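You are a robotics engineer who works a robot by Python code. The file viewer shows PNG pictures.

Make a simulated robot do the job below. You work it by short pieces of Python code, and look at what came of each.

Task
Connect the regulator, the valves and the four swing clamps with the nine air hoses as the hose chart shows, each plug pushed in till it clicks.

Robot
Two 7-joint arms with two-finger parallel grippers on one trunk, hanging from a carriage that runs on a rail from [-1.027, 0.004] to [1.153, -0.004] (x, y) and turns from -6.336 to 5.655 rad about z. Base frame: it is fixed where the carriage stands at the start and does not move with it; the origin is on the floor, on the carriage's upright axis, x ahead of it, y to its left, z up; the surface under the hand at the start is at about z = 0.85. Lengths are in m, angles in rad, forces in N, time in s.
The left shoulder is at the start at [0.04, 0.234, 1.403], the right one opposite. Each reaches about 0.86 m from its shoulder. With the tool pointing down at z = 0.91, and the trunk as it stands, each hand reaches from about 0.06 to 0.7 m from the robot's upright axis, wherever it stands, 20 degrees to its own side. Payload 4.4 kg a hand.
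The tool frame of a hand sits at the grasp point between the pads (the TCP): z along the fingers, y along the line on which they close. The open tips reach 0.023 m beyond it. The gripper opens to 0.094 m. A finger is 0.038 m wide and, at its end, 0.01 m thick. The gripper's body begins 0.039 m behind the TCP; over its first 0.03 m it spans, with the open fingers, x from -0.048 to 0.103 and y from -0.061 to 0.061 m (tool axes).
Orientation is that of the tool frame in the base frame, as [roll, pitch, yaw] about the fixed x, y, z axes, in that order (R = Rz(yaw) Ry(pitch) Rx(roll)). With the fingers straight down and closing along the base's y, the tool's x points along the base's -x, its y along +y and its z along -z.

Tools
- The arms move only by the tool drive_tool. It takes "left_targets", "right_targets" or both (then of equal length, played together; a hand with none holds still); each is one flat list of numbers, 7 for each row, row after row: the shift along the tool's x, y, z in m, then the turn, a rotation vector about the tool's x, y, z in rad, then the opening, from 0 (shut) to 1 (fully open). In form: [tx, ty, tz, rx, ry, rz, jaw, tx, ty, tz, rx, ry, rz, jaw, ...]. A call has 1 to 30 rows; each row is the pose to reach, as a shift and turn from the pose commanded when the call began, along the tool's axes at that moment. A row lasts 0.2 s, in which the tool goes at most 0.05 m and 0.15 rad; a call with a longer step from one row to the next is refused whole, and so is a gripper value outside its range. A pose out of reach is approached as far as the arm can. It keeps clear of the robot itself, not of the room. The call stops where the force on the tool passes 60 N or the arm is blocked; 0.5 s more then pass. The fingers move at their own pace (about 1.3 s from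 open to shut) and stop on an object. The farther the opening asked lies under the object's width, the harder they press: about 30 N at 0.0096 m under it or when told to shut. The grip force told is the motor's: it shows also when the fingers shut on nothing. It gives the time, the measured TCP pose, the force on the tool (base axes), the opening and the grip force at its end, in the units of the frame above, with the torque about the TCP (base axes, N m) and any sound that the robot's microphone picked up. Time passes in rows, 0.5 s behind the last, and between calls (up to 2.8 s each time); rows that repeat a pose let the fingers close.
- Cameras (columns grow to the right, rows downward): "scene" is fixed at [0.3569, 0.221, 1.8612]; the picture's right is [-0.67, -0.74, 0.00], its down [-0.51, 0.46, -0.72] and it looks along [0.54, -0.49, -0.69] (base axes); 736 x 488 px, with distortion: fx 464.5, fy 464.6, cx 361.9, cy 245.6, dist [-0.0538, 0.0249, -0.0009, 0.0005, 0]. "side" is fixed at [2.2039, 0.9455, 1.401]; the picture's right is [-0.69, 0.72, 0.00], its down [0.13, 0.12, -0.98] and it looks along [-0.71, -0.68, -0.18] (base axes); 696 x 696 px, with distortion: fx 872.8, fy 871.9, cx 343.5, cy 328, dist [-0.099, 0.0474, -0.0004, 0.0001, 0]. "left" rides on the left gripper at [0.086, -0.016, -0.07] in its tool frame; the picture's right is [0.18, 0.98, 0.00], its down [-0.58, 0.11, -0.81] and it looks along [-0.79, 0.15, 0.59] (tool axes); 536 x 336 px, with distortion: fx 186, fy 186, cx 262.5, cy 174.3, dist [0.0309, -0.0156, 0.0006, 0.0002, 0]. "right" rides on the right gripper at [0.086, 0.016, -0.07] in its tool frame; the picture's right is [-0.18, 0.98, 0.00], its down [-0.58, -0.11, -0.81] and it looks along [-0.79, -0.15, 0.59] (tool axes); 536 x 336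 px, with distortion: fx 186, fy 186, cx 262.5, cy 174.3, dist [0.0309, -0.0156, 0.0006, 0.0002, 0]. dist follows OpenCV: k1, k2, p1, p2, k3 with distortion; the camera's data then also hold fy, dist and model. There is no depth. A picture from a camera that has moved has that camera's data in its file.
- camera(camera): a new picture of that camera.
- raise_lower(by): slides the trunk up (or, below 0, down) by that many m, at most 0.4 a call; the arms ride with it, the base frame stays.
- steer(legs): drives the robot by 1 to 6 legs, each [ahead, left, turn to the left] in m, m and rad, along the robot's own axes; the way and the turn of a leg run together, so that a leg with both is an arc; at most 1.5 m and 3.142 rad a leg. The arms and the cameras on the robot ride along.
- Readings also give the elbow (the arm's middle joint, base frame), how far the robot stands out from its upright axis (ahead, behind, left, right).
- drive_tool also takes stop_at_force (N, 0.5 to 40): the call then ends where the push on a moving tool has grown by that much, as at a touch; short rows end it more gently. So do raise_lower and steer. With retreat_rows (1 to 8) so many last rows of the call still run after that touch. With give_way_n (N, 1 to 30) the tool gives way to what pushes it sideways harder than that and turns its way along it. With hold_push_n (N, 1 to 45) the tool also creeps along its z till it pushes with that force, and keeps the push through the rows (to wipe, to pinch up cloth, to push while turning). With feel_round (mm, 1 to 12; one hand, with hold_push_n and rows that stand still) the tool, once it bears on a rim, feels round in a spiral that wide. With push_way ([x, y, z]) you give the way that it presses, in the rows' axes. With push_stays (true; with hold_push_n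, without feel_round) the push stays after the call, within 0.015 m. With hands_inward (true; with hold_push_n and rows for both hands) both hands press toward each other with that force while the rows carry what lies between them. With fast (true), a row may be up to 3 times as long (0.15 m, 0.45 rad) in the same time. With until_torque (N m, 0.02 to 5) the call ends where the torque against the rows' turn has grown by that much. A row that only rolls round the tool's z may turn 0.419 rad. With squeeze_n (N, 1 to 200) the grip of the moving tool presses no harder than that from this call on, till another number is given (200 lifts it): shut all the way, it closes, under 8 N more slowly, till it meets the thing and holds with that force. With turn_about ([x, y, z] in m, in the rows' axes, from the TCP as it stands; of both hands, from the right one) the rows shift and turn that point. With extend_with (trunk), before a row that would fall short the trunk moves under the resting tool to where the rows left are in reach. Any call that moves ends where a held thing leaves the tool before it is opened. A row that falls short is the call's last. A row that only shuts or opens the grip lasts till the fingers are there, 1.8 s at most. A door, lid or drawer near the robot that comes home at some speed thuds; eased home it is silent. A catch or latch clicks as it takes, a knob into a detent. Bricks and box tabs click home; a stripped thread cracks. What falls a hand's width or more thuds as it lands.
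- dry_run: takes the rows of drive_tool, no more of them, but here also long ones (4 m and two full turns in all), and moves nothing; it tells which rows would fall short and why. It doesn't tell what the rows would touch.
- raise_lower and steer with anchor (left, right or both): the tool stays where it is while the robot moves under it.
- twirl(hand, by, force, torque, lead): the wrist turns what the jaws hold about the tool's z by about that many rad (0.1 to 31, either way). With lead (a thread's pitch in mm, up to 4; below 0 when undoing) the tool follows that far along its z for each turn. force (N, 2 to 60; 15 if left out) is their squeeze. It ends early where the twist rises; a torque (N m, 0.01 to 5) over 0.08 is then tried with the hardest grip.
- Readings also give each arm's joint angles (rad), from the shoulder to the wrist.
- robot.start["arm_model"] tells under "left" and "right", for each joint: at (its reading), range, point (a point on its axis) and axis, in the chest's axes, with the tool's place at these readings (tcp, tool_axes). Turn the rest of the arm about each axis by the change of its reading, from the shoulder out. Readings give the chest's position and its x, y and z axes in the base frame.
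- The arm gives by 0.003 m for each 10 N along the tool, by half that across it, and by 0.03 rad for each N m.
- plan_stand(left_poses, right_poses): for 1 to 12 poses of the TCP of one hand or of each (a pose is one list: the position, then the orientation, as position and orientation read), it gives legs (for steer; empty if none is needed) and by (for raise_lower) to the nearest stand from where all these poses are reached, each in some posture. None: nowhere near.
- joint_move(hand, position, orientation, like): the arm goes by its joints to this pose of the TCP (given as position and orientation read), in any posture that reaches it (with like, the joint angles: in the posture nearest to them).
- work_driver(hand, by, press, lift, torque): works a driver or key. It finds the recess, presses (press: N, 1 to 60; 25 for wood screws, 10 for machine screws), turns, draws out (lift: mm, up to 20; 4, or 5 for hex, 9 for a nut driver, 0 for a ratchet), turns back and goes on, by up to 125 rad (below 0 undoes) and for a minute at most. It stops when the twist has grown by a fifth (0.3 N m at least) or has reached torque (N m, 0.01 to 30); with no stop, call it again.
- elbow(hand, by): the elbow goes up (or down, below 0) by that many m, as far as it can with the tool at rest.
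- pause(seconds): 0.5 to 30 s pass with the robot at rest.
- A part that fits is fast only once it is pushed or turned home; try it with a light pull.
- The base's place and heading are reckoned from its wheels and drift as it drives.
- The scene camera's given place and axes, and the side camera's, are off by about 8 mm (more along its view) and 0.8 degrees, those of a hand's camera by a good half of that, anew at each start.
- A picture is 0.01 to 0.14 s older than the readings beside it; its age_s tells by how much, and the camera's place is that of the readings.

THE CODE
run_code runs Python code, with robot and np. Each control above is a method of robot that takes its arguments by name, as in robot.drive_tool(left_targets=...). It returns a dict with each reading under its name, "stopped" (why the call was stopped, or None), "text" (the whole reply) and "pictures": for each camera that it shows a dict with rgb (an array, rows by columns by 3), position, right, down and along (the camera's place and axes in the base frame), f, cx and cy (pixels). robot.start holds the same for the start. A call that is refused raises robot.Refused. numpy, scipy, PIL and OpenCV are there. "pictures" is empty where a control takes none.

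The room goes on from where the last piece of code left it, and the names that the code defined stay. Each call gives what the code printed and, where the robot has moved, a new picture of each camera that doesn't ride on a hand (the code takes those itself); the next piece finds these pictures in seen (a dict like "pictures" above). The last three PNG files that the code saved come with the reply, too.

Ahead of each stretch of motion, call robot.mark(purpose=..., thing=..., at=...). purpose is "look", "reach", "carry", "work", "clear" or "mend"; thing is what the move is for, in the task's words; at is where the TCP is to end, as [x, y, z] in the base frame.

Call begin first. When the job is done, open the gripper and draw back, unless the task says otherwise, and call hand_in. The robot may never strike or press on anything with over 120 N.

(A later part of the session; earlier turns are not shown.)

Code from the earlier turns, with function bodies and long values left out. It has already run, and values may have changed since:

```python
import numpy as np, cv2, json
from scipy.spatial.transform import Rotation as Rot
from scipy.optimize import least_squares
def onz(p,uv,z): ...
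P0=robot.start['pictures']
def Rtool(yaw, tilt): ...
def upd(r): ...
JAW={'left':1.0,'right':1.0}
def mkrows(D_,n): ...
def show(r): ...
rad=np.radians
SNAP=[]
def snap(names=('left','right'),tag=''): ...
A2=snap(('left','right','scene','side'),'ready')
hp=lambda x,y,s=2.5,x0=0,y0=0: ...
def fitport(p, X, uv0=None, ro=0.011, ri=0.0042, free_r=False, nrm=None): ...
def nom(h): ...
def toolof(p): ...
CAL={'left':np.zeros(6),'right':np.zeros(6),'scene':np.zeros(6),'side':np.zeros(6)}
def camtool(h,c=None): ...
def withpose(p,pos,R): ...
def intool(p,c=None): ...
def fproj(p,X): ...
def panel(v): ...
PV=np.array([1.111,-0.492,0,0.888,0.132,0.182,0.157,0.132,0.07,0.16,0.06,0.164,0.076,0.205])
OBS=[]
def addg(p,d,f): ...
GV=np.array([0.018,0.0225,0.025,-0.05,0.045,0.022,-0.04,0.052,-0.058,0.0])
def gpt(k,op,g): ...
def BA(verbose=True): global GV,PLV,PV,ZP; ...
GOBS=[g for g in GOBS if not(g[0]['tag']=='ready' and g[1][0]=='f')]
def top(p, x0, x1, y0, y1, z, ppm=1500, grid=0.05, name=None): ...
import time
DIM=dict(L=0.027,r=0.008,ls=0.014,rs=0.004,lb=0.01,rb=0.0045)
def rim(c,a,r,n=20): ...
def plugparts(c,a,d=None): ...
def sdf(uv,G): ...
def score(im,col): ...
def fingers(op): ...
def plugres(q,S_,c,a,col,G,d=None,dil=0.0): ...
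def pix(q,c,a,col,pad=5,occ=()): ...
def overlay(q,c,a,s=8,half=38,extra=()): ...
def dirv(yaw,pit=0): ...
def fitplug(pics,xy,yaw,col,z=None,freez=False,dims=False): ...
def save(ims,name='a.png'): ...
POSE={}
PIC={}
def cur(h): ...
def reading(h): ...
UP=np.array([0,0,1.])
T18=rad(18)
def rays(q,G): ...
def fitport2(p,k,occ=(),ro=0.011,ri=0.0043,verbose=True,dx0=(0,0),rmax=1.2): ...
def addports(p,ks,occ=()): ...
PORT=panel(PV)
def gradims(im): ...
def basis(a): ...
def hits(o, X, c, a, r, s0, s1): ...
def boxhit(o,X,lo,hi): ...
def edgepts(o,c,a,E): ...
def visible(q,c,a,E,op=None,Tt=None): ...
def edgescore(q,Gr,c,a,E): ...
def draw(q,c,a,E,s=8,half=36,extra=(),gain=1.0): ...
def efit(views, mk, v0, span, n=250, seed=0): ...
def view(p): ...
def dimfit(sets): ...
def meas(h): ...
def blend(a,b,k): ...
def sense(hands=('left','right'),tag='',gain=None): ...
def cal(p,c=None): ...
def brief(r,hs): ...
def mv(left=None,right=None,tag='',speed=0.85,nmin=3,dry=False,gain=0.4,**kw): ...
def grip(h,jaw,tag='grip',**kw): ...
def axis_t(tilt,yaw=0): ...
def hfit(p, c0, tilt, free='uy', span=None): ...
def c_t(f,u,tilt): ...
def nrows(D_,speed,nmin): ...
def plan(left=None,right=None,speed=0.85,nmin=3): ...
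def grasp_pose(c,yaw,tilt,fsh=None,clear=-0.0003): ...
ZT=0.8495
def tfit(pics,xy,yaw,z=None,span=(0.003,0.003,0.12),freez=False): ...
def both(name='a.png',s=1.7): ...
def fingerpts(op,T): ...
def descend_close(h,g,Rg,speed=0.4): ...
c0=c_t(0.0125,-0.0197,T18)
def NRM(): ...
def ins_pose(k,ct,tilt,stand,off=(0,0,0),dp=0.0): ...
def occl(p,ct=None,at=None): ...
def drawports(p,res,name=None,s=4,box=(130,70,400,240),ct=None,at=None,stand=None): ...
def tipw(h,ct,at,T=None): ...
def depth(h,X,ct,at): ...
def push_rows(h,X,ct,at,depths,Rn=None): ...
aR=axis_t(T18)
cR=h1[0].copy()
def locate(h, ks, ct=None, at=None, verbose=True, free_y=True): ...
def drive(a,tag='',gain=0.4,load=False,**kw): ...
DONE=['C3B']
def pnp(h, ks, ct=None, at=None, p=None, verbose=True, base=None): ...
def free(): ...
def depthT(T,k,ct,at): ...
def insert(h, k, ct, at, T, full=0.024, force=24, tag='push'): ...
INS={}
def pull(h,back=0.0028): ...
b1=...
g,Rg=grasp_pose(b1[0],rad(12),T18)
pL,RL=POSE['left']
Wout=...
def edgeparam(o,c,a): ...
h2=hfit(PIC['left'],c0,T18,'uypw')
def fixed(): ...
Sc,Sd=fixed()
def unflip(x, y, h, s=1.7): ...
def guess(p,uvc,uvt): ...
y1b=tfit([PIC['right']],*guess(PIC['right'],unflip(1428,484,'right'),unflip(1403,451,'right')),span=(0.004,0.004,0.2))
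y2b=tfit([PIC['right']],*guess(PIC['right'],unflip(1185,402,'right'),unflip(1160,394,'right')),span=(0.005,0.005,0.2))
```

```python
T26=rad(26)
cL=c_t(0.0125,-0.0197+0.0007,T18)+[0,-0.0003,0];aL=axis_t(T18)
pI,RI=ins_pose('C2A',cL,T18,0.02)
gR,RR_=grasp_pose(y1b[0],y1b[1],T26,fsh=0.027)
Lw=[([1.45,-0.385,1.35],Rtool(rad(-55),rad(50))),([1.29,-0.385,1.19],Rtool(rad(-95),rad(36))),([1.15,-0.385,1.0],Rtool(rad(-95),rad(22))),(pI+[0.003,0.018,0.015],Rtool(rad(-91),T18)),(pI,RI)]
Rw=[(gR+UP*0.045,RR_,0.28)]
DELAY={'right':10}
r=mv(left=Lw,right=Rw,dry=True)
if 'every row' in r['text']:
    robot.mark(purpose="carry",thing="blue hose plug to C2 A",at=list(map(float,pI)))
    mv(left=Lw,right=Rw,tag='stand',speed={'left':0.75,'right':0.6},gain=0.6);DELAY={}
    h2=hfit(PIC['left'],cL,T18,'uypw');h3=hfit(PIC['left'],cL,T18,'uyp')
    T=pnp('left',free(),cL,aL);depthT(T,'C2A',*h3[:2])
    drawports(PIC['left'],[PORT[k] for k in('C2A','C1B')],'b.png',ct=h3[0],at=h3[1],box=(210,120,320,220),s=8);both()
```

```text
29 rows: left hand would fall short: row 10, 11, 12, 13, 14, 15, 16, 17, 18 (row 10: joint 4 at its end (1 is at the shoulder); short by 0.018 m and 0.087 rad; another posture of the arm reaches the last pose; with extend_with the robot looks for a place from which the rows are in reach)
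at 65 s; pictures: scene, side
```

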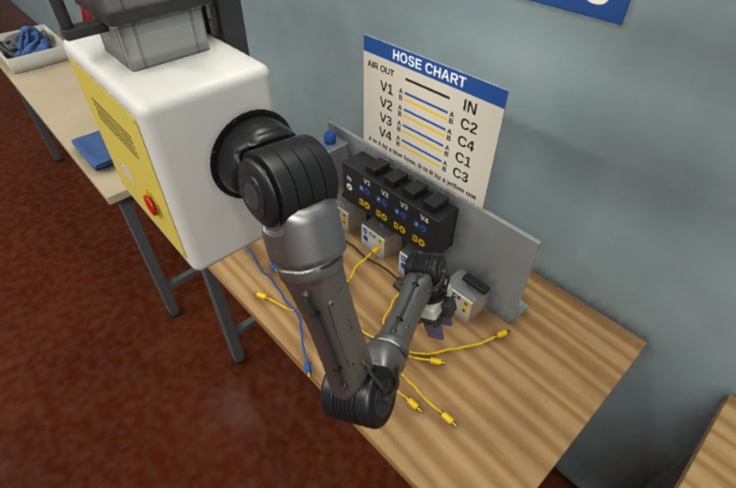

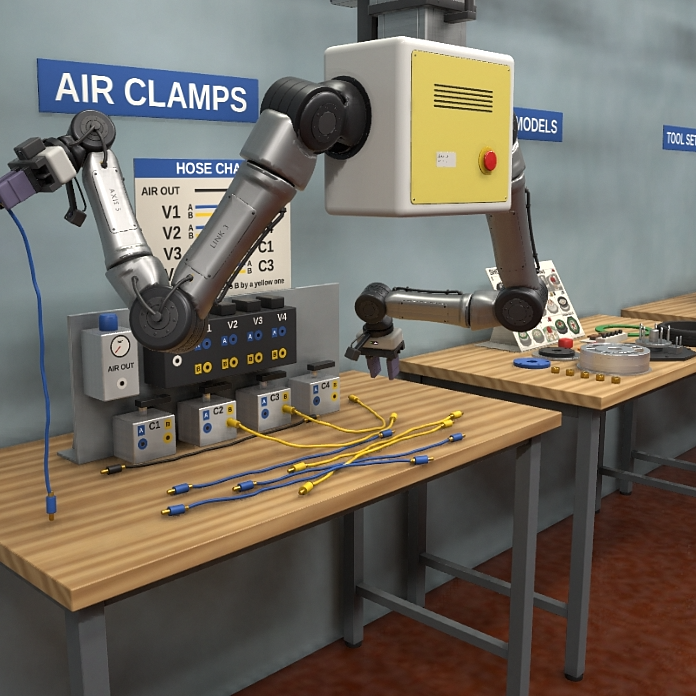

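```python
Lw=[([1.50,-0.41,1.31],Rtool(rad(-45),rad(48))),([1.35,-0.405,1.15],Rtool(rad(-88),rad(32))),([1.17,-0.385,0.99],Rtool(rad(-95),rad(21))),(pI+[0.003,0.018,0.015],Rtool(rad(-91),T18)),(pI,RI)]
r=mv(left=Lw,right=Rw,dry=True)
if 'every row' in r['text']:
    robot.mark(purpose="carry",thing="blue hose plug to C2 A",at=list(map(float,pI)))
    mv(left=Lw,right=Rw,tag='stand',speed={'left':0.75,'right':0.6},gain=0.6);DELAY={}
    h2=hfit(PIC['left'],cL,T18,'uypw');h3=hfit(PIC['left'],cL,T18,'uyp')
    T=pnp('left',free(),cL,aL);depthT(T,'C2A',*h3[:2])
    drawports(PIC['left'],[PORT[k] for k in('C2A','C1B')],'b.png',ct=h3[0],at=h3[1],box=(210,120,320,220),s=8);both()
```

```text
28 rows: every row is in reach
t=74.4 stopped=None
 left: F=[0.4, -0.7, 0.1] T=[0.02, 0.0, 0.0] open=0.0146 g=30.2 q=[-0.03, -0.17, -0.16, 1.46, -0.24, -1.14, 0.21]
 right: F=[0.6, 0.6, -0.2] T=[-0.01, 0.01, 0.05] open=0.0265 g=0.0 q=[-0.16, 0.49, -0.51, 1.75, -0.12, -1.35, 1.58]
  left at [ 1.1181 -0.4286  0.9083] off cmd mm [-1.8  0.8 -0.3] mrad [-2.3 -0.4 -6.2]
  right at [ 0.7119 -0.3281  0.9232] off cmd mm [-0.  -0.8 -0. ] mrad [1.2 0.1 1.4]
 in hand {'u': 0.51, 'y': -0.69, 'p': 2.35, 'w': -1.68} score 0.574
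 in hand {'u': 0.34, 'y': -0.43, 'p': 1.65} score 0.558
 pnp mm [-0.3   0.13  1.09] mrad [ 1.7 -0.9  1.2] | C1A:[0.2 0. ] C1B:[-0.1  0. ] V3B:[ 0.3 -0.6] C3A:[-0.  0.] OUT:[-0.2 -0.2]
  tip depth mm -21.0 lateral x,z [-2.8  2. ] axis off deg [-0.3  1.7]
at 74 s; pictures: scene, side, b.png, a.png
```

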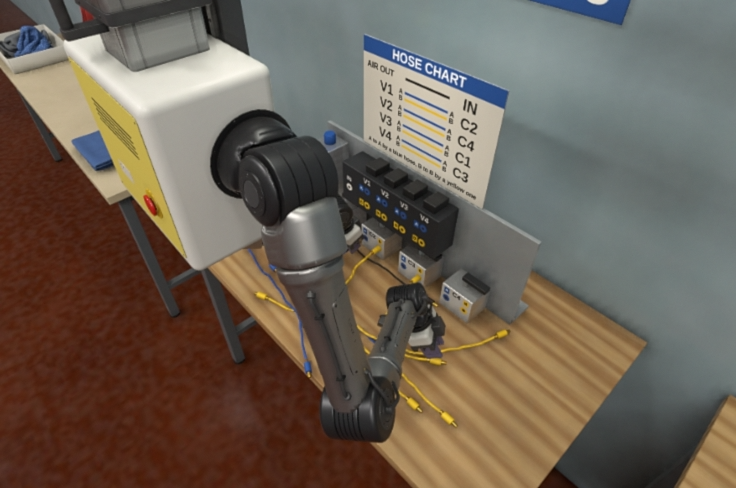

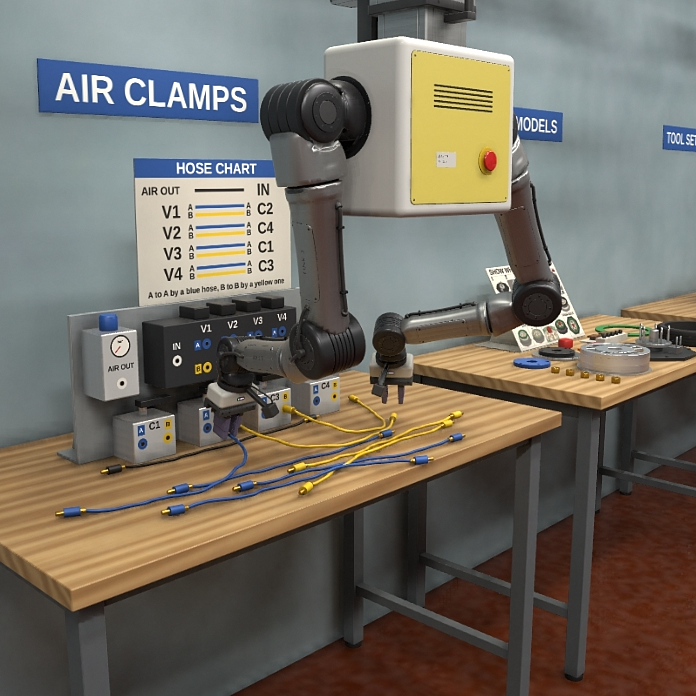

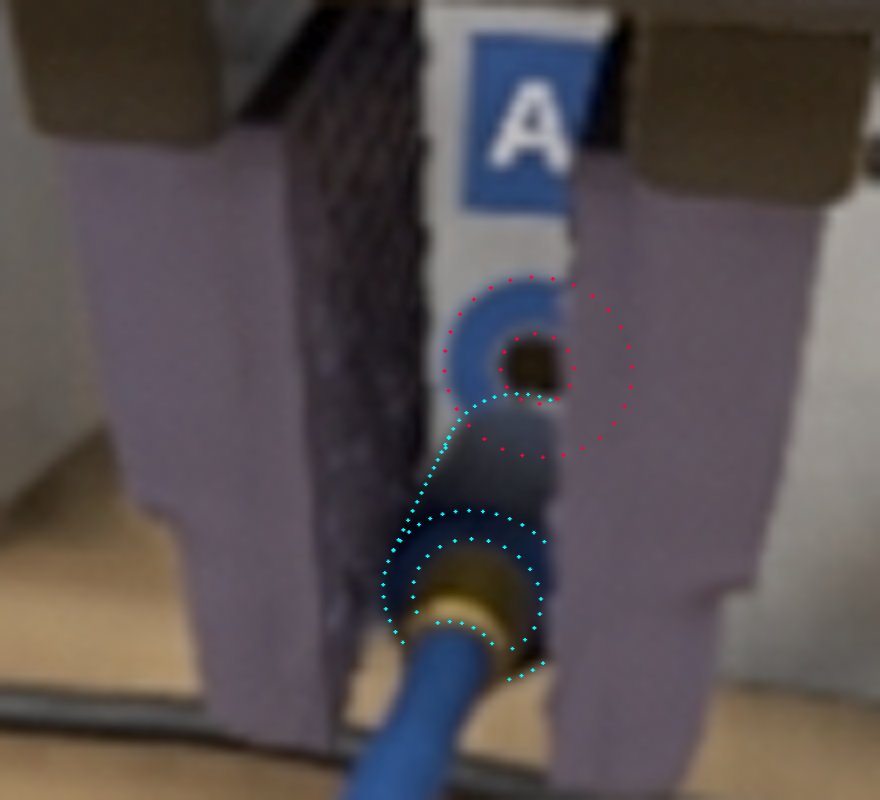

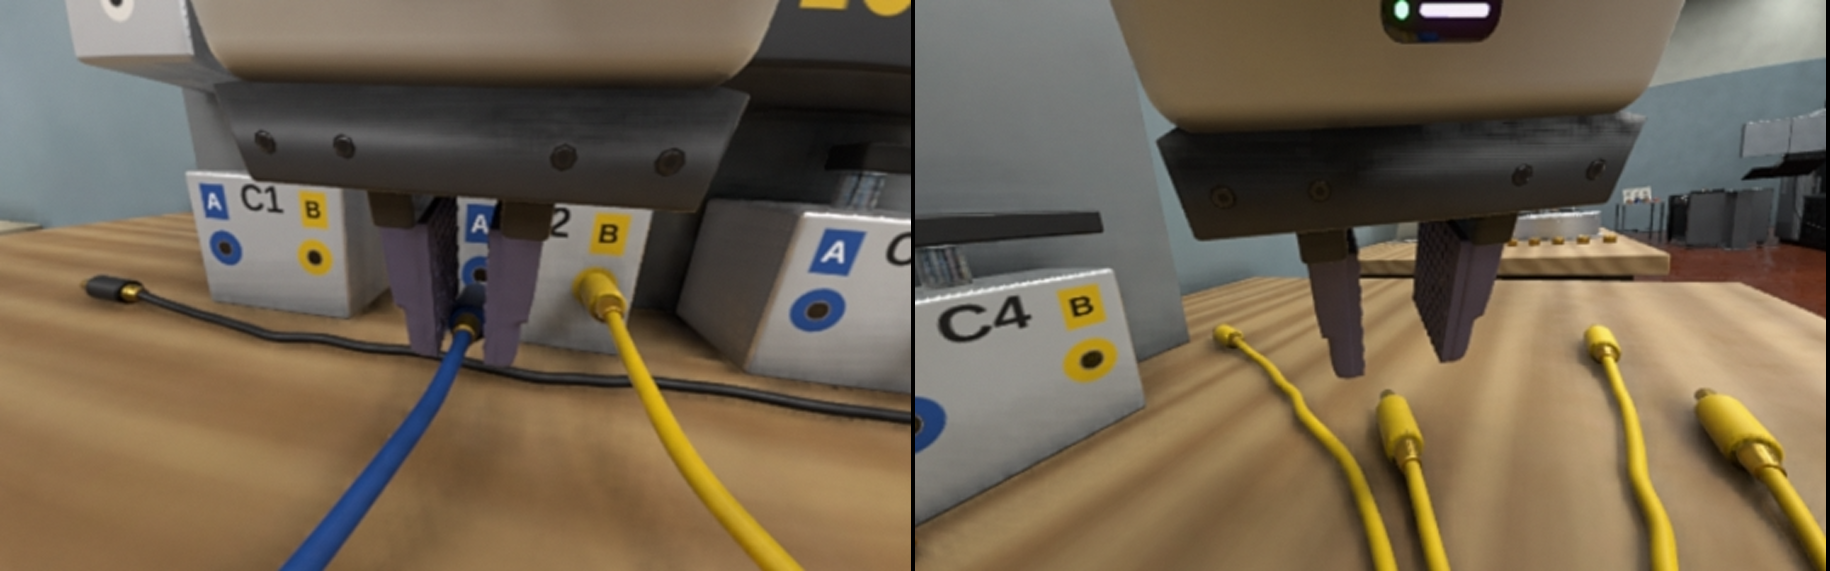

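```python
def plugin(h,k,ct,at,T,thing,**kw):
    robot.mark(purpose="work",thing=thing,at=list(map(float,PORT[k]-T[1]@(ct+at*DIM['L']/2))))
    r=insert(h,k,ct,at,T,**kw)
    if 'snap' not in r['text']: print('NO SNAP');return False
    r=pull(h,0.0033);ok=r[h+'_mean force'][1]<-2.0
    if ok: DONE.append(k)
    print('HOLDS' if ok else 'DOES NOT HOLD');return ok
cL=h3[0].copy();cL[1]=-0.0003;aL=axis_t(T18-rad(1.0))
ok=plugin('left','C2A',cL,aL,T,"blue hose plug into C2 A")
Sc,Sd=fixed()
y1b=tfit([PIC['right']],y1b[0],y1b[1])
save(y1b[2]+[top(Sd,1.0,1.66,-0.52,-0.08,0.857,1300,0.05)],'b.png')
```

```text
t=77.1 stopped=stopped in row 11 (left hand): the force on the tool changed by as much as was asked; the commanded pose now lies on the row's line, as far along as the tool got
 left: F=[-0.1, 8.4, -0.1] T=[0.15, -0.02, -0.02] open=0.0146 g=29.7 q=[0.04, -0.17, -0.14, 1.37, -0.22, -1.16, 0.2]
 | stopped in row 11 (left hand): the force on the tool changed by as much as was asked; the commanded pose now lies on the row's line, as far along as the tool got
  left at [ 1.1214 -0.4496  0.9046] off cmd mm [ 1.6 24.2 -5.3] mrad [17.7  2.1  2.1]
  tip depth mm -1.0 lateral x,z [ 0.8 -3.3] axis off deg [ 0.3 -1. ]
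NO SNAP
plug [ 0.7011 -0.3363  0.8575] yaw -147.1 score 0.629
at 77 s; pictures: scene, side, b.png
```

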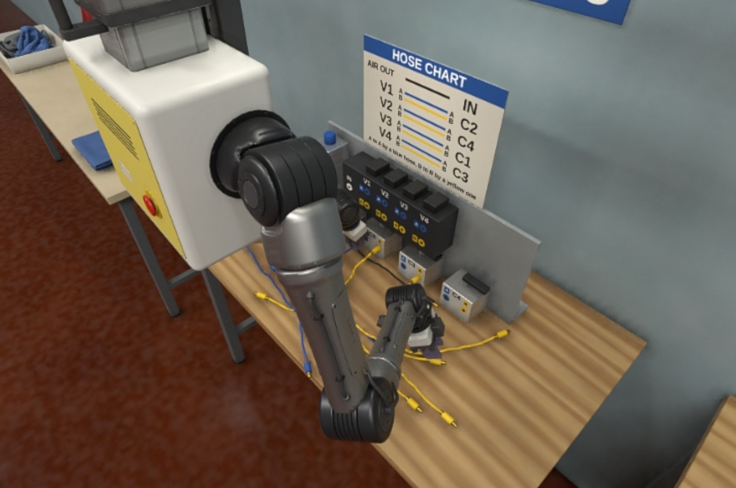

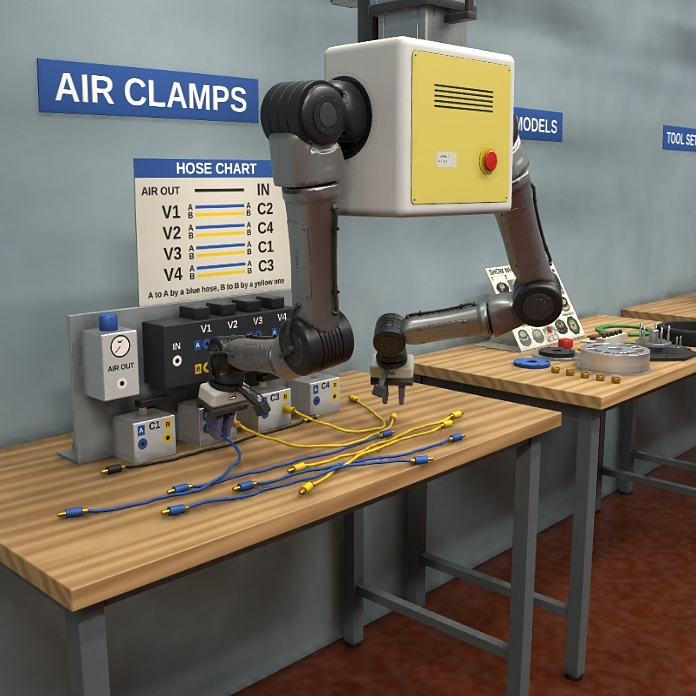

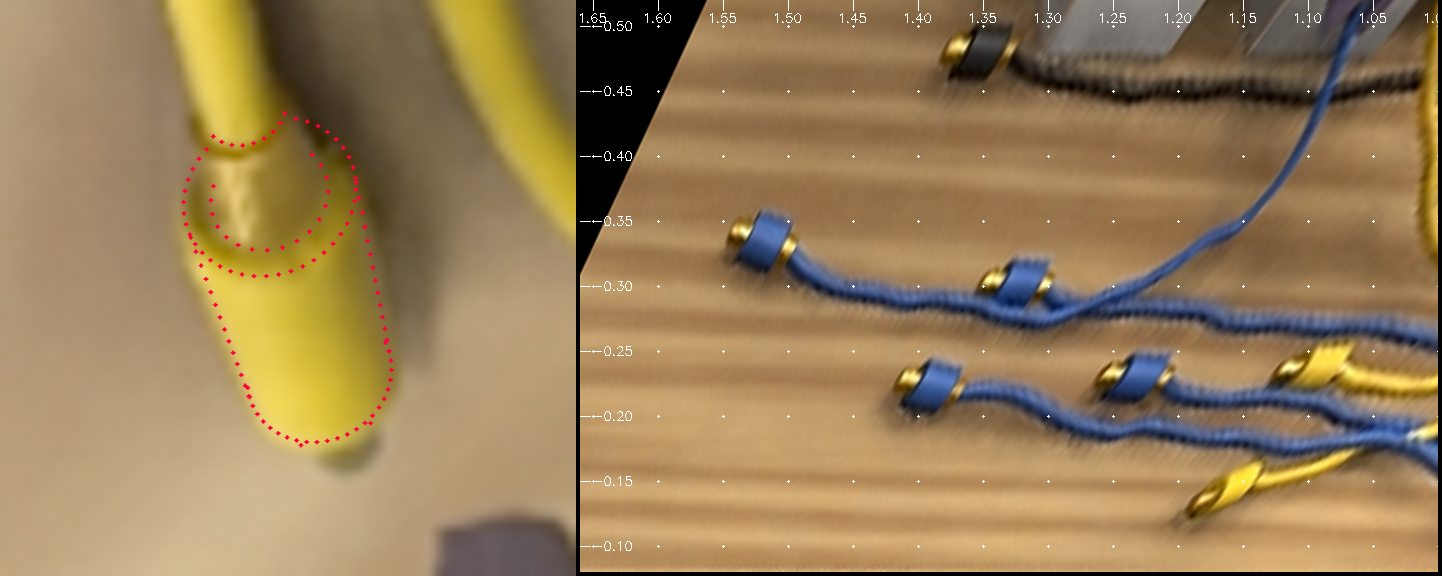

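```python
h2=hfit(PIC['left'],cL,T18,'uypw');h3=hfit(PIC['left'],cL,T18,'uyp');h4=hfit(PIC['left'],cL,T18,'fuyp')
T=pnp('left',free(),cL,aL);depthT(T,'C2A',*h3[:2])
pst=[p for p in SNAP if p['name']=='left' and p['tag']=='stand'][-1]
a=drawports(PIC['left'],[PORT[k] for k in('C2A','C1B')],ct=h3[0],at=h3[1],box=(225,125,295,200),s=11)
def raw(p,box=(225,125,295,200),s=11,g=0.6): return (255*(cv2.resize(p['rgb'][box[1]:box[3],box[0]:box[2]],None,fx=s,fy=s,interpolation=cv2.INTER_CUBIC)[::-1,::-1]/255.)**g).astype(np.uint8)
save([a,raw(PIC['left'])],'a.png')
pg=[p for p in SNAP if p['name']=='left' and p['tag']=='grip'][-1]
save([raw(pg),raw(pst)],'b.png')
```

```text
in hand {'u': -0.1, 'y': -0.62, 'p': 1.44, 'w': -0.94} score 0.483
 in hand {'u': -0.13, 'y': -0.41, 'p': 1.38} score 0.481
 in hand {'f': -0.67, 'u': 0.15, 'y': -0.46, 'p': 1.13} score 0.482
 pnp mm [-0.82  0.48  1.23] mrad [-0.2 -0.2  2.3] | C1A:[0.1 0. ] C1B:[-0.1 -0. ] C3A:[-0.  0.]
  tip depth mm -1.0 lateral x,z [ 0.4 -3.3] axis off deg [ 0.3 -0.6]
at 77 s; pictures: a.png, b.png
```

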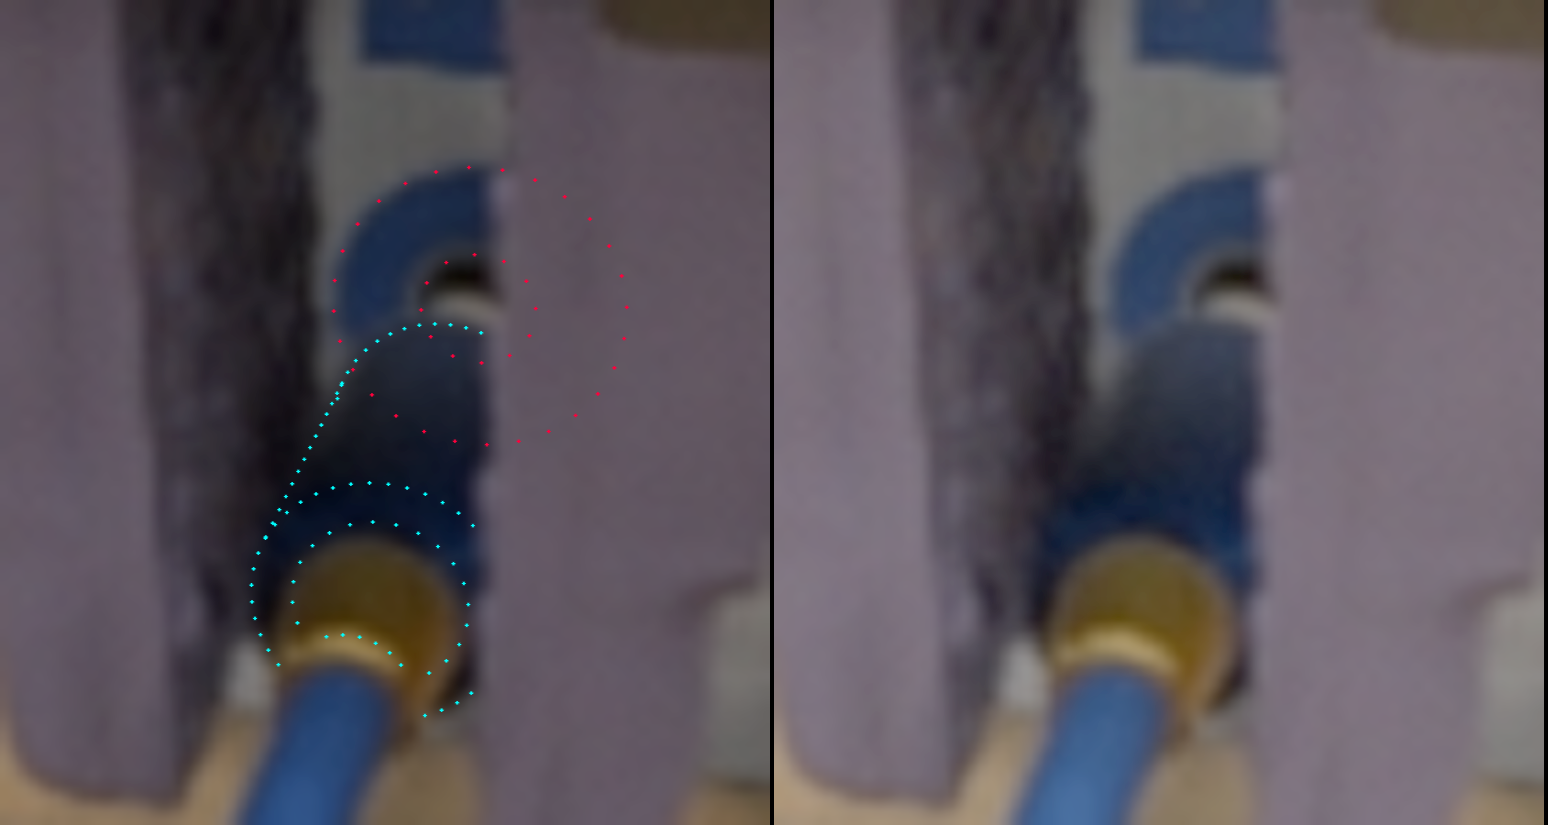

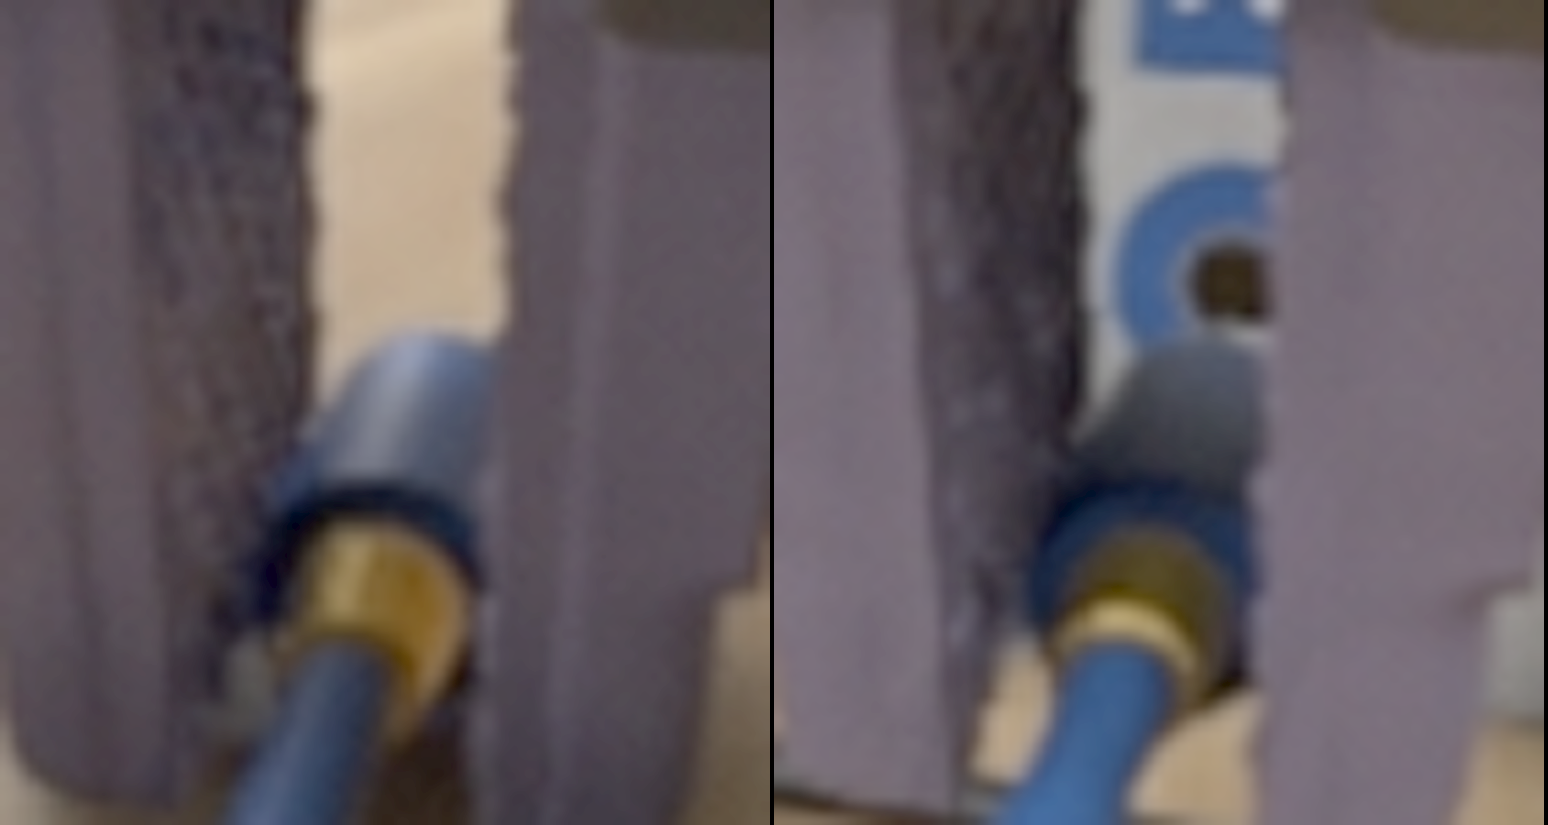

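```python
for p in SNAP:
    if p['name']=='right' and p['tag'] in('stand','push','pull') and 'pobs' not in p and p['t']<36:
        m=blend(toolof(p),(p['tcp'],p['Rt']),0.0);pnp('right',[k for k in PORT if k!='C3B'],cR,aR,p=p,base=m)
def BA2(verbose=True):
    global PV,GV,PORT
    pics={}
    for p,k,uv,s in OBS:
        if p['name'] in('left','right'): pics.setdefault(id(p),(p,toolof(p),[]))[2].append((k,uv,s))
    for p in SNAP:
        if p.get('pobs') and len(p['pobs'])>=2 and id(p) not in pics: pics[id(p)]=(p,blend(toolof(p),p['meas'],0.7),[(k,uv,s*1.2) for k,uv,s,_ in p['pobs']])
    pics=list(pics.values());fx=[o for o in OBS if o[0]['name'] in('scene','side')];names=['left','right','scene','side']
    def res(v,parts=False):
        C={n:v[6*i:6*i+6] for i,n in enumerate(names)};pv=v[24:38];g=v[38:48];N=v[48:].reshape(-1,6);Pn=panel(pv);r1=[]
        ct={h:camtool(h,C[h]) for h in names[:2]}
        for (p,T0,ob),w in zip(pics,N):
            t,Rc=ct[p['name']];Rt=Rot.from_rotvec(w[3:]).as_matrix()@T0[1];q=withpose(p,T0[0]+w[:3]+Rt@t,Rt@Rc)
            r1.append(((fproj(q,np.array([Pn[k] for k,_,_ in ob]))-np.array([u for _,u,_ in ob]))/np.array([s for _,_,s in ob])[:,None]).ravel())
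        cf={n:cal(P0[n],C[n]) for n in names[2:]}
        r2=[(fproj(cf[p['name']],Pn[k])[0]-uv)/s for p,k,uv,s in fx]
        it={h:intool(A2[h],C[h]) for h in names[:2]}
        r3=[(fproj(it[p['name']],gpt(k,p['open'],g))[0]-uv)/(0.4 if k[0]=='s' else 0.9) for p,k,uv in GOBS]
        pr=[C[h]/np.r_[[0.004]*3,[0.008]*3] for h in names[:2]]+[C[h]/0.02 for h in names[2:]]+[(N/np.r_[[0.0006]*3,[0.002]*3]).ravel()]
        pr+=[[(g[0]-0.018)/0.0007,(g[1]-0.0228)/0.0004,g[9]/0.0005,(g[6]+0.039)/0.001,(pv[8]-0.07)/0.0001,(pv[9]-0.16)/0.0002,(pv[10]-0.06)/0.0001]]
        if parts: return np.concatenate(r1),np.ravel(r2),np.ravel(r3)
        return np.concatenate(r1+[np.ravel(r2),np.ravel(r3)]+[np.ravel(x) for x in pr])
    v0=np.concatenate([CAL[n] for n in names]+[PV,GV,np.zeros(6*len(pics))])
    s=least_squares(res,v0,x_scale=1e-3,loss='soft_l1',f_scale=2,max_nfev=15);v=s.x
    sg=np.sqrt(np.diag(np.linalg.inv(s.jac.T@s.jac)))
    for i,n in enumerate(names): CAL[n]=v[6*i:6*i+6];print(n,CAL[n]*1e3,'+-',np.round(sg[6*i:6*i+6]*1e3,1))
    PV=v[24:38];GV=v[38:48];PORT=panel(PV);print('panel',PV,'+-',sg[24:28]);print('grip',GV)
    print('rms',[round(float(np.sqrt(np.mean(np.square(x)))),2) for x in res(v,True)])
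    if verbose:
        for (p,_,ob),w in zip(pics,v[48:].reshape(-1,6)): print(p['name'],p['tag'],p['t'],len(ob),np.round(w*1e3,1))
t0=time.time();BA2();print(time.time()-t0)
```

```text
pnp mm [0.38 1.16 0.51] mrad [ 1.8  2.6 -0.1] | V2B:[-0.2 -0.3] C2A:[0.2 0. ] C2B:[0. 0.] C3A:[ 0. -0.] C4A:[-0.1  0.1] C4B:[0. 0.]
 pnp mm [ 0.15 -0.09  0.47] mrad [-0.1  2.2  1.2] | C2B:[-0.  0.] C3A:[ 0.  -0.1] C4A:[-0.1  0.1] C4B:[0.1 0. ]
 pnp mm [-0.23  1.39  0.41] mrad [ 0.1  0.7 -1.2] | C2B:[-0.  0.] C3A:[ 0.1 -0.1] C4A:[-0.1  0. ] C4B:[0.1 0. ]
 pnp mm [ 1.2  -0.17  0.02] mrad [-0.   2.4  1. ] | C2B:[-0.  0.] C3A:[ 0.1 -0.1] C4A:[-0.1  0. ] C4B:[0.1 0. ]
left [ 1.8303  1.0733  4.1405 -4.2691 -3.0778 -1.5556] +- [0.5 0.2 0.5 0.9 1.9 1.6]
right [ 0.9506  5.3759 -2.4461 -2.3349  0.5733  2.9912] +- [0.5 0.3 0.6 1.  2.1 1.6]
scene [ 2.8605 -0.3658 -5.6856  5.0529  2.8655 -7.4942] +- [2.5 3.4 3.1 2.7 2.  2.2]
side [-10.1746   1.8754   2.0803  -5.9814   4.2934   3.6566] +- [3.  4.6 4.3 2.6 0.9 2.4]
panel [ 1.1152 -0.49   -0.0034  0.8885  0.1303  0.1803  0.1553  0.1303  0.07    0.16    0.0599  0.1648  0.0749  0.2049] +- [0.0003 0.0006 0.0015 0.0005]
grip [ 0.0183  0.0229  0.0259 -0.0483  0.0398  0.0218 -0.0397  0.0471 -0.0588  0.0012]
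rms [0.25, 0.18, 0.48]
left ready 13.5 10 [ 0.7  0.1  0.3  0.  -0.4 -0.3]
right ready 13.5 12 [ 0.1 -0.5  0.4 -0.5 -1.2 -0.4]
left pre 17.3 2 [-0.6  0.2 -0.7  0.7 -0.1 -0.5]
right stand 30.0 6 [ 0.1  0.9 -0.1  0.1  0.7  0.2]
right push 32.7 4 [-0.  -0.5 -0.2 -0.   0.6  0.8]
right push 34.1 4 [-0.4  1.  -0.3  0.2 -0.8 -1.4]
right pull 35.2 4 [ 1.  -0.6 -0.7  0.1  0.6  1. ]
left stand 40.4 6 [-0.2 -0.2  0.5  0.3  0.6 -0.4]
left push 43.3 4 [-0.4  0.1 -0.4  0.1 -0.1 -0.9]
left pull 44.4 4 [-0.2 -0.3  0.4 -0.2 -0.2  0.2]
left stand 74.4 5 [ 0.2 -0.1  0.4 -0.1 -0.1  0.7]
left push 77.1 3 [-0.1  0.2  0.5 -0.2  0.6  1. ]
11.853558778762817
at 77 s; pictures: none, as the robot has not moved
```

```python
def tippts(c,a): 
    L=DIM['L']/2;return np.vstack([rim(c+a*(L+0.011),a,0.004,20),rim(c+a*(L+0.013),a,0.003,16),c+a*(L+0.014)])
for nm,p in(('grip',pg),('high',[p for p in SNAP if p['name']=='left' and p['tag']=='high'][-1]),('stand',pst),('now',PIC['left'])):
    print(nm);hh=hfit(p,c0,T18,'uyp')
    if nm=='grip': hg=hh
Ts=pnp('left',free(),*hg[:2],p=pst,base=pst['meas'])
print('stand, grasp-time seat:');depthT(Ts,'C2A',*hg[:2]);print('stand, seat used:');depthT(Ts,'C2A',cL,aL)
T=pnp('left',free(),*hh[:2]);depthT(T,'C2A',*hh[:2])
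def showseat(p,ct,at,ports=(),box=(225,125,295,200),s=11):
    im=raw(p,box,s)[::-1,::-1].copy();qi=intool(p)
    def dots(q,X,col):
        for u in fproj(q,X): cv2.circle(im,tuple(int(x) for x in np.round(((u-box[:2]+0.5)*s-0.5)*16)),22,col,-1,cv2.LINE_AA,4)
    dots(qi,edgepts(qi['position'],ct,at,visible(qi,ct,at,edgeparam(qi['position'],ct,at),p['open']))[0],(0,255,255))
    X=tippts(ct,at);dots(qi,X[~hits(qi['position'],X,ct,at,DIM['r'],-0.013,0.013)],(255,255,0))
    for k in ports: dots(cal(p),np.vstack([rim(PORT[k],NRM(),0.011,28),rim(PORT[k],NRM(),0.0043,12)]),(255,0,60))
    return im[::-1,::-1]
save([showseat(pg,*hg[:2],s=8),showseat(pst,*hg[:2],['C2A'],s=8),showseat(PIC['left'],*hh[:2],['C2A'],s=8)])
```

```text
grip
 in hand {'u': 0.7, 'y': -0.65, 'p': -0.58} score 0.584
high
 in hand {'u': 1.08, 'y': -0.71, 'p': 1.73} score 0.552
stand
 in hand {'u': 1.13, 'y': -0.88, 'p': 1.25} score 0.562
now
 in hand {'u': 1.03, 'y': -0.88, 'p': 1.05} score 0.474
 pnp mm [-0.07 -0.12  0.22] mrad [ 0.2 -0.4  1. ] | C1A:[ 0.1 -0. ] C1B:[-0.1 -0. ] C2A:[ 0.2 -0.1] V3B:[0. 0.] C3A:[0. 0.] OUT:[-0.1  0.1]
stand, grasp-time seat:
  tip depth mm -21.7 lateral x,z [-2.9  0.9] axis off deg [-0.2 -0.5]
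stand, seat used:
  tip depth mm -21.8 lateral x,z [-2.5  2. ] axis off deg [-0.2  1.1]
 pnp mm [-0.48  0.12  0.38] mrad [-0.1  0.5  1.5] | C1A:[0.1 0. ] C1B:[-0.1 -0. ] C3A:[0. 0.]
  tip depth mm -1.7 lateral x,z [ 0.2 -3.1] axis off deg [ 0.3 -1. ]
at 77 s; pictures: a.png
```

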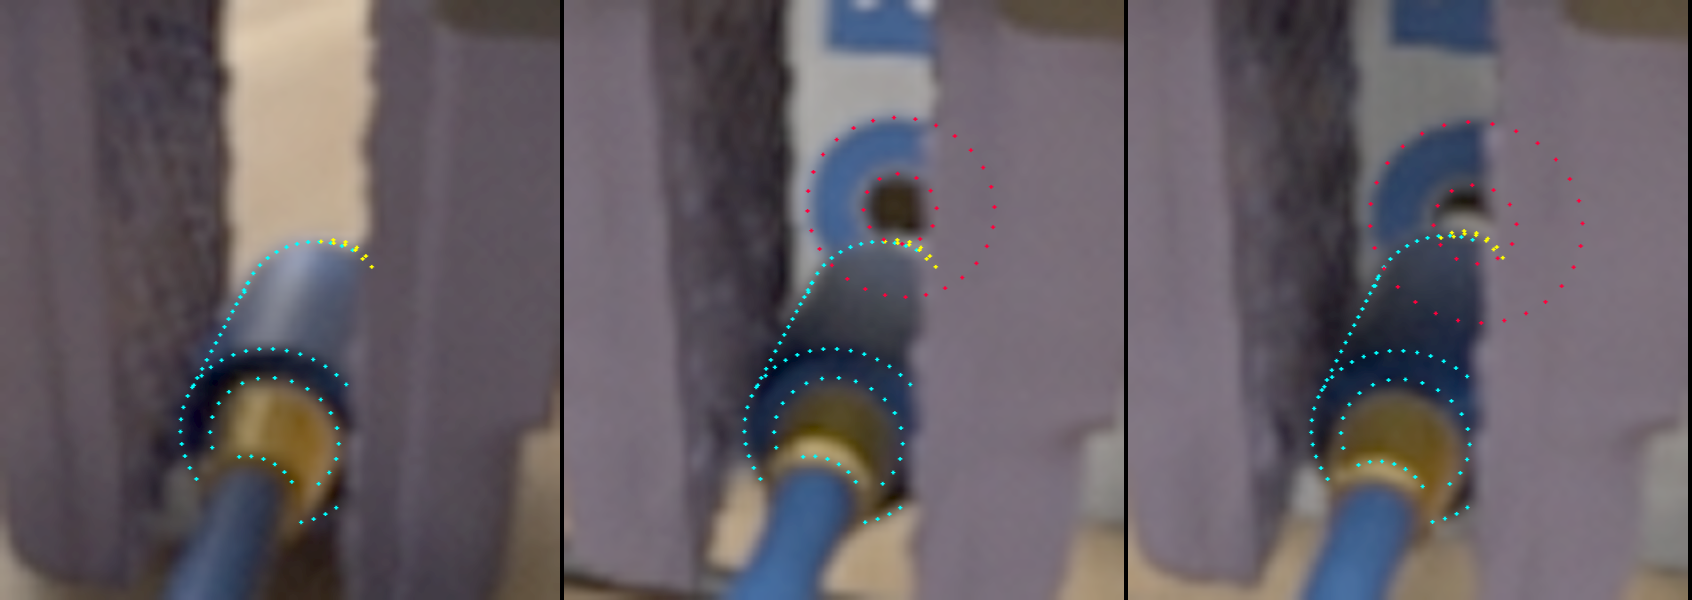

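```python
I=INS['left'];Rn=I['Rn'];tip0=I['ct']+I['at']*0.027
oldP=np.array([1.1194,-0.4890,0.8896])
POSE['left']=(PORT['C2A']+NRM()*0.002-Rn@tip0,Rn)
robot.mark(purpose="mend",thing="blue hose plug into C2 A",at=list(map(float,POSE['left'][0]-NRM()*0.008)))
r=drive(push_rows('left',PORT['C2A']+UP*0.0002,I['ct'],I['at'],[-0.003,-0.0065],Rn),'near',load=True)
hh=hfit(PIC['left'],c0,T18,'uyp')
T=pnp('left',free(),*hh[:2]);depthT(T,'C2A',*hh[:2])
save([showseat(PIC['left'],*hh[:2],['C2A'],s=11),raw(PIC['left'])])
```

```text
t=77.9 stopped=None
 left: F=[-0.1, 0.3, 0.9] T=[0.01, 0.01, 0.0] open=0.0146 g=30.3 q=[0.02, -0.17, -0.14, 1.4, -0.22, -1.15, 0.21]
  left at [ 1.121  -0.4453  0.9064] off cmd mm [ 0.7 -0.9 -1.1] mrad [3.7 1.7 1.3]
 in hand {'u': 0.83, 'y': -0.81, 'p': 2.89} score 0.452
 pnp mm [-0.14  0.11 -0.54] mrad [0.2 0.5 1.9] | C1A:[0.1 0. ] C1B:[-0.1 -0. ] C2A:[ 0.2 -0.2] C3A:[0. 0.]
  tip depth mm -5.8 lateral x,z [ 0.1 -0.9] axis off deg [0.2 1.7]
at 78 s; pictures: scene, side, a.png
```

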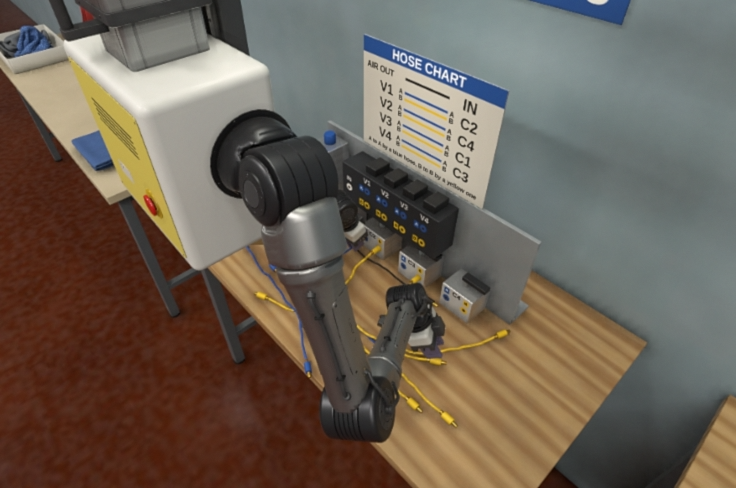

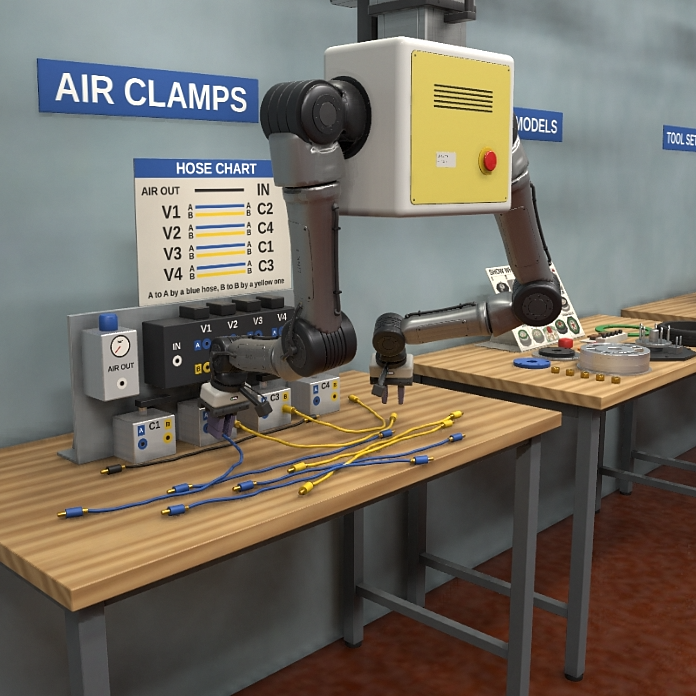

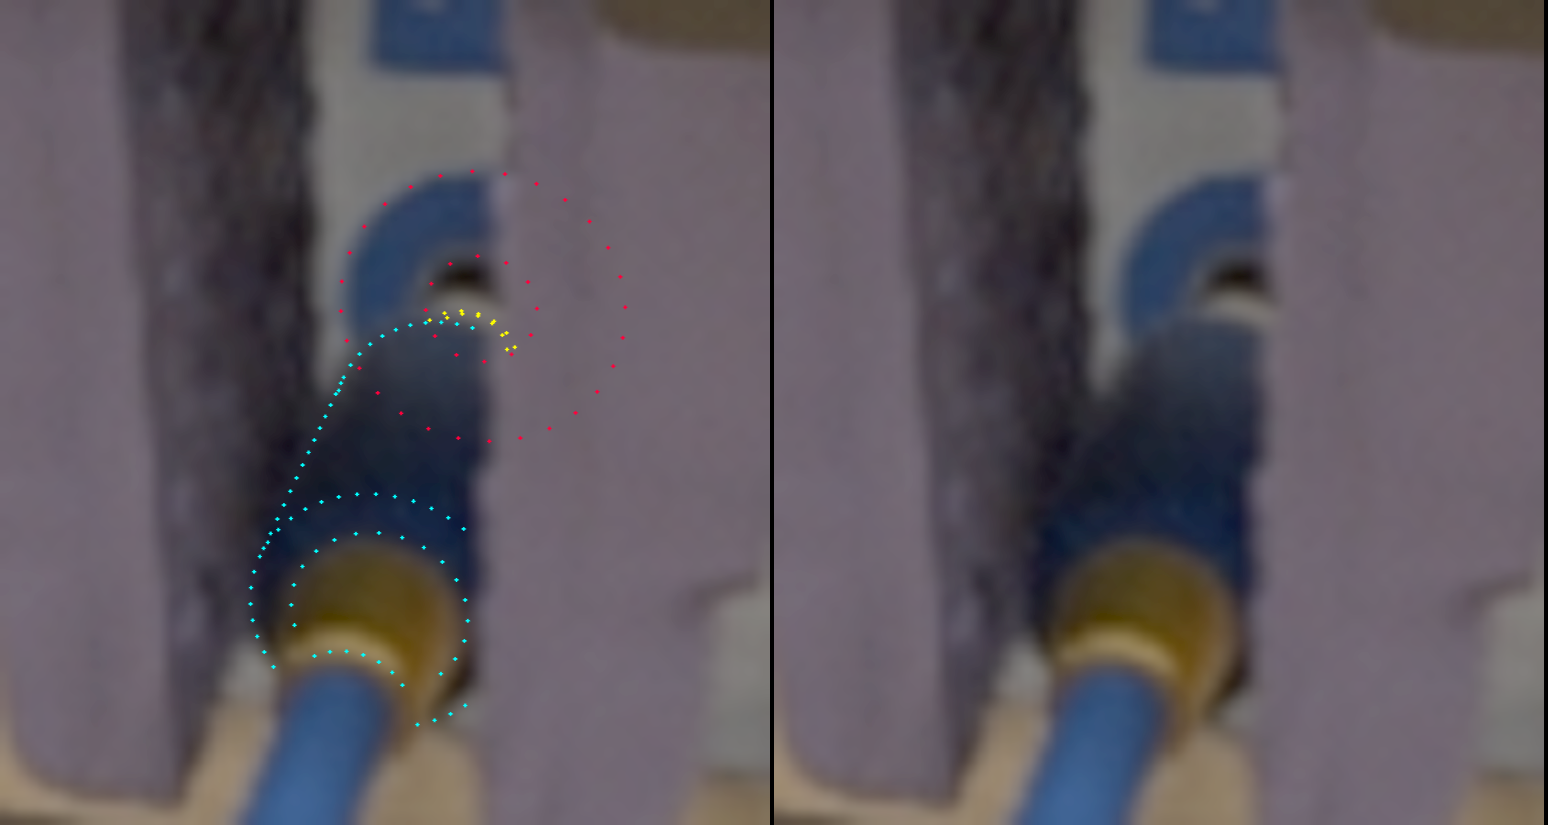

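```python
def start_in(h,k,ct,at,T,bias=(0,0,0.0004),maxrot=0.1):
    p0,R0=T;n=NRM();aw=R0@at;ax=np.cross(aw,n);rv=ax*np.arcsin(np.linalg.norm(ax))/max(np.linalg.norm(ax),1e-9)
    Rn=Rot.from_rotvec(rv*min(1,maxrot/max(np.linalg.norm(rv),1e-9))).as_matrix()@R0
    X=PORT[k]+np.array(bias);tip=ct+at*(DIM['L']/2+0.014);e=p0+R0@tip-X;d0=e@n;lat=e-d0*n
    pre=[d for d in np.arange(-0.0045,d0+0.0005,-0.0045)[::-1]] or [d0+0.0005]
    ds=pre+[-0.003,-0.001,0.001,0.003,0.005];rows=[]
    for i,d in enumerate(ds):
        f=min(1,(i+1)/max(1,len(pre)-1));R=blend((p0,R0),(p0,Rn),f)[1];p=X+n*d+lat*(1-f)-R@tip
        rows+=list(R0.T@(p-p0))+list(Rot.from_matrix(R0.T@R).as_rotvec())+[JAW[h]]
    POSE[h]=T;INS[h]=dict(k=k,ct=ct,at=at,Rn=Rn,X=X)
    r=drive({h+'_targets':[float(x) for x in rows]},'start_in',load=True,stop_at_force=7)
    d=depthT(pnp(h,free(),ct,at,verbose=False),k,ct,at);return (not r['stopped']) and d>0.0015
def press(h,full=0.024):
    I=INS[h];p0,R0=POSE[h];tip=I['ct']+I['at']*0.027;rows=[];d0=(p0+R0@tip-PORT[I['k']])@NRM()
    for d in list(np.arange(d0+0.004,full-0.001,0.004))+[full]:
        p=PORT[I['k']]+NRM()*d+UP*0.07*max(0,d-0.008)-I['Rn']@tip;rows+=list(R0.T@(p-p0))+list(Rot.from_matrix(R0.T@I['Rn']).as_rotvec())+[JAW[h]]
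    r=drive({h+'_targets':[float(x) for x in rows]},'push',load=True,stop_at_force=30)
    depthT(pnp(h,free(),I['ct'],I['at'],verbose=False),I['k'],I['ct'],I['at']);return r
def plugin(h,k,ct,at,T,thing,full=0.024,**kw):
    robot.mark(purpose="work",thing=thing,at=list(map(float,PORT[k]-T[1]@(ct+at*DIM['L']/2))))
    if not start_in(h,k,ct,at,T,**kw): print('NOT IN THE HOLE');return False
    r=press(h,full)
    if 'snap' not in r['text']: print('NO SNAP');return False
    r=pull(h,0.004);ok=r[h+'_mean force'][1]<-2.0
    if ok: DONE.append(k)
    print('HOLDS' if ok else 'DOES NOT HOLD');return ok
cL=hh[0].copy();cL[1]=-0.0007;aL=axis_t(T18-rad(3.8))
ok=plugin('left','C2A',cL,aL,T,"blue hose plug into C2 A",bias=(0,0,0.0002))
save([showseat(PIC['left'],cL,aL,['C2A'],s=9),raw(PIC['left'],s=9)])
```

```text
t=79.4 stopped=None
 left: F=[1.1, 4.1, -0.2] T=[0.09, -0.05, 0.0] open=0.0146 g=29.8 q=[0.07, -0.17, -0.13, 1.36, -0.21, -1.21, 0.19]
  left at [ 1.1207 -0.4548  0.9087] off cmd mm [-0.   2.1  0.4] mrad [-0.  -0.9 -2.7]
  tip depth mm 2.9 lateral x,z [-0.2  0.6] axis off deg [-0.1  0. ]
t=80.8 stopped=None
 left: F=[-0.6, 27.7, 4.6] T=[-1.31, 0.03, 0.05] open=0.0146 g=30.4 q=[0.09, -0.17, -0.13, 1.33, -0.21, -1.17, 0.2]
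 | heard: snap
  left at [ 1.1204 -0.4629  0.9073] off cmd mm [-0.3 13.  -1.9] mrad [-25.6  -0.7  -0.9]
  tip depth mm 12.0 lateral x,z [-0.3  0.7] axis off deg [0.  1.5]
t=81.9 stopped=None
 left: F=[-0.1, -1.5, -4.6] T=[-0.61, 0.02, 0.03] open=0.0146 g=30.1 q=[0.08, -0.17, -0.13, 1.34, -0.21, -1.18, 0.2]
 | left_mean force: [-0.51, -1.63, -4.8]
 | right_mean force: [0.78, 0.0, -0.09]
  left at [ 1.1204 -0.4628  0.9074] off cmd mm [-0.3 -0.9 -0.7] mrad [-23.8  -0.7  -0.9]
  tip depth mm 11.9 lateral x,z [-0.3  0.7] axis off deg [0.  1.4]
DOES NOT HOLD
at 82 s; pictures: scene, side, a.png
```

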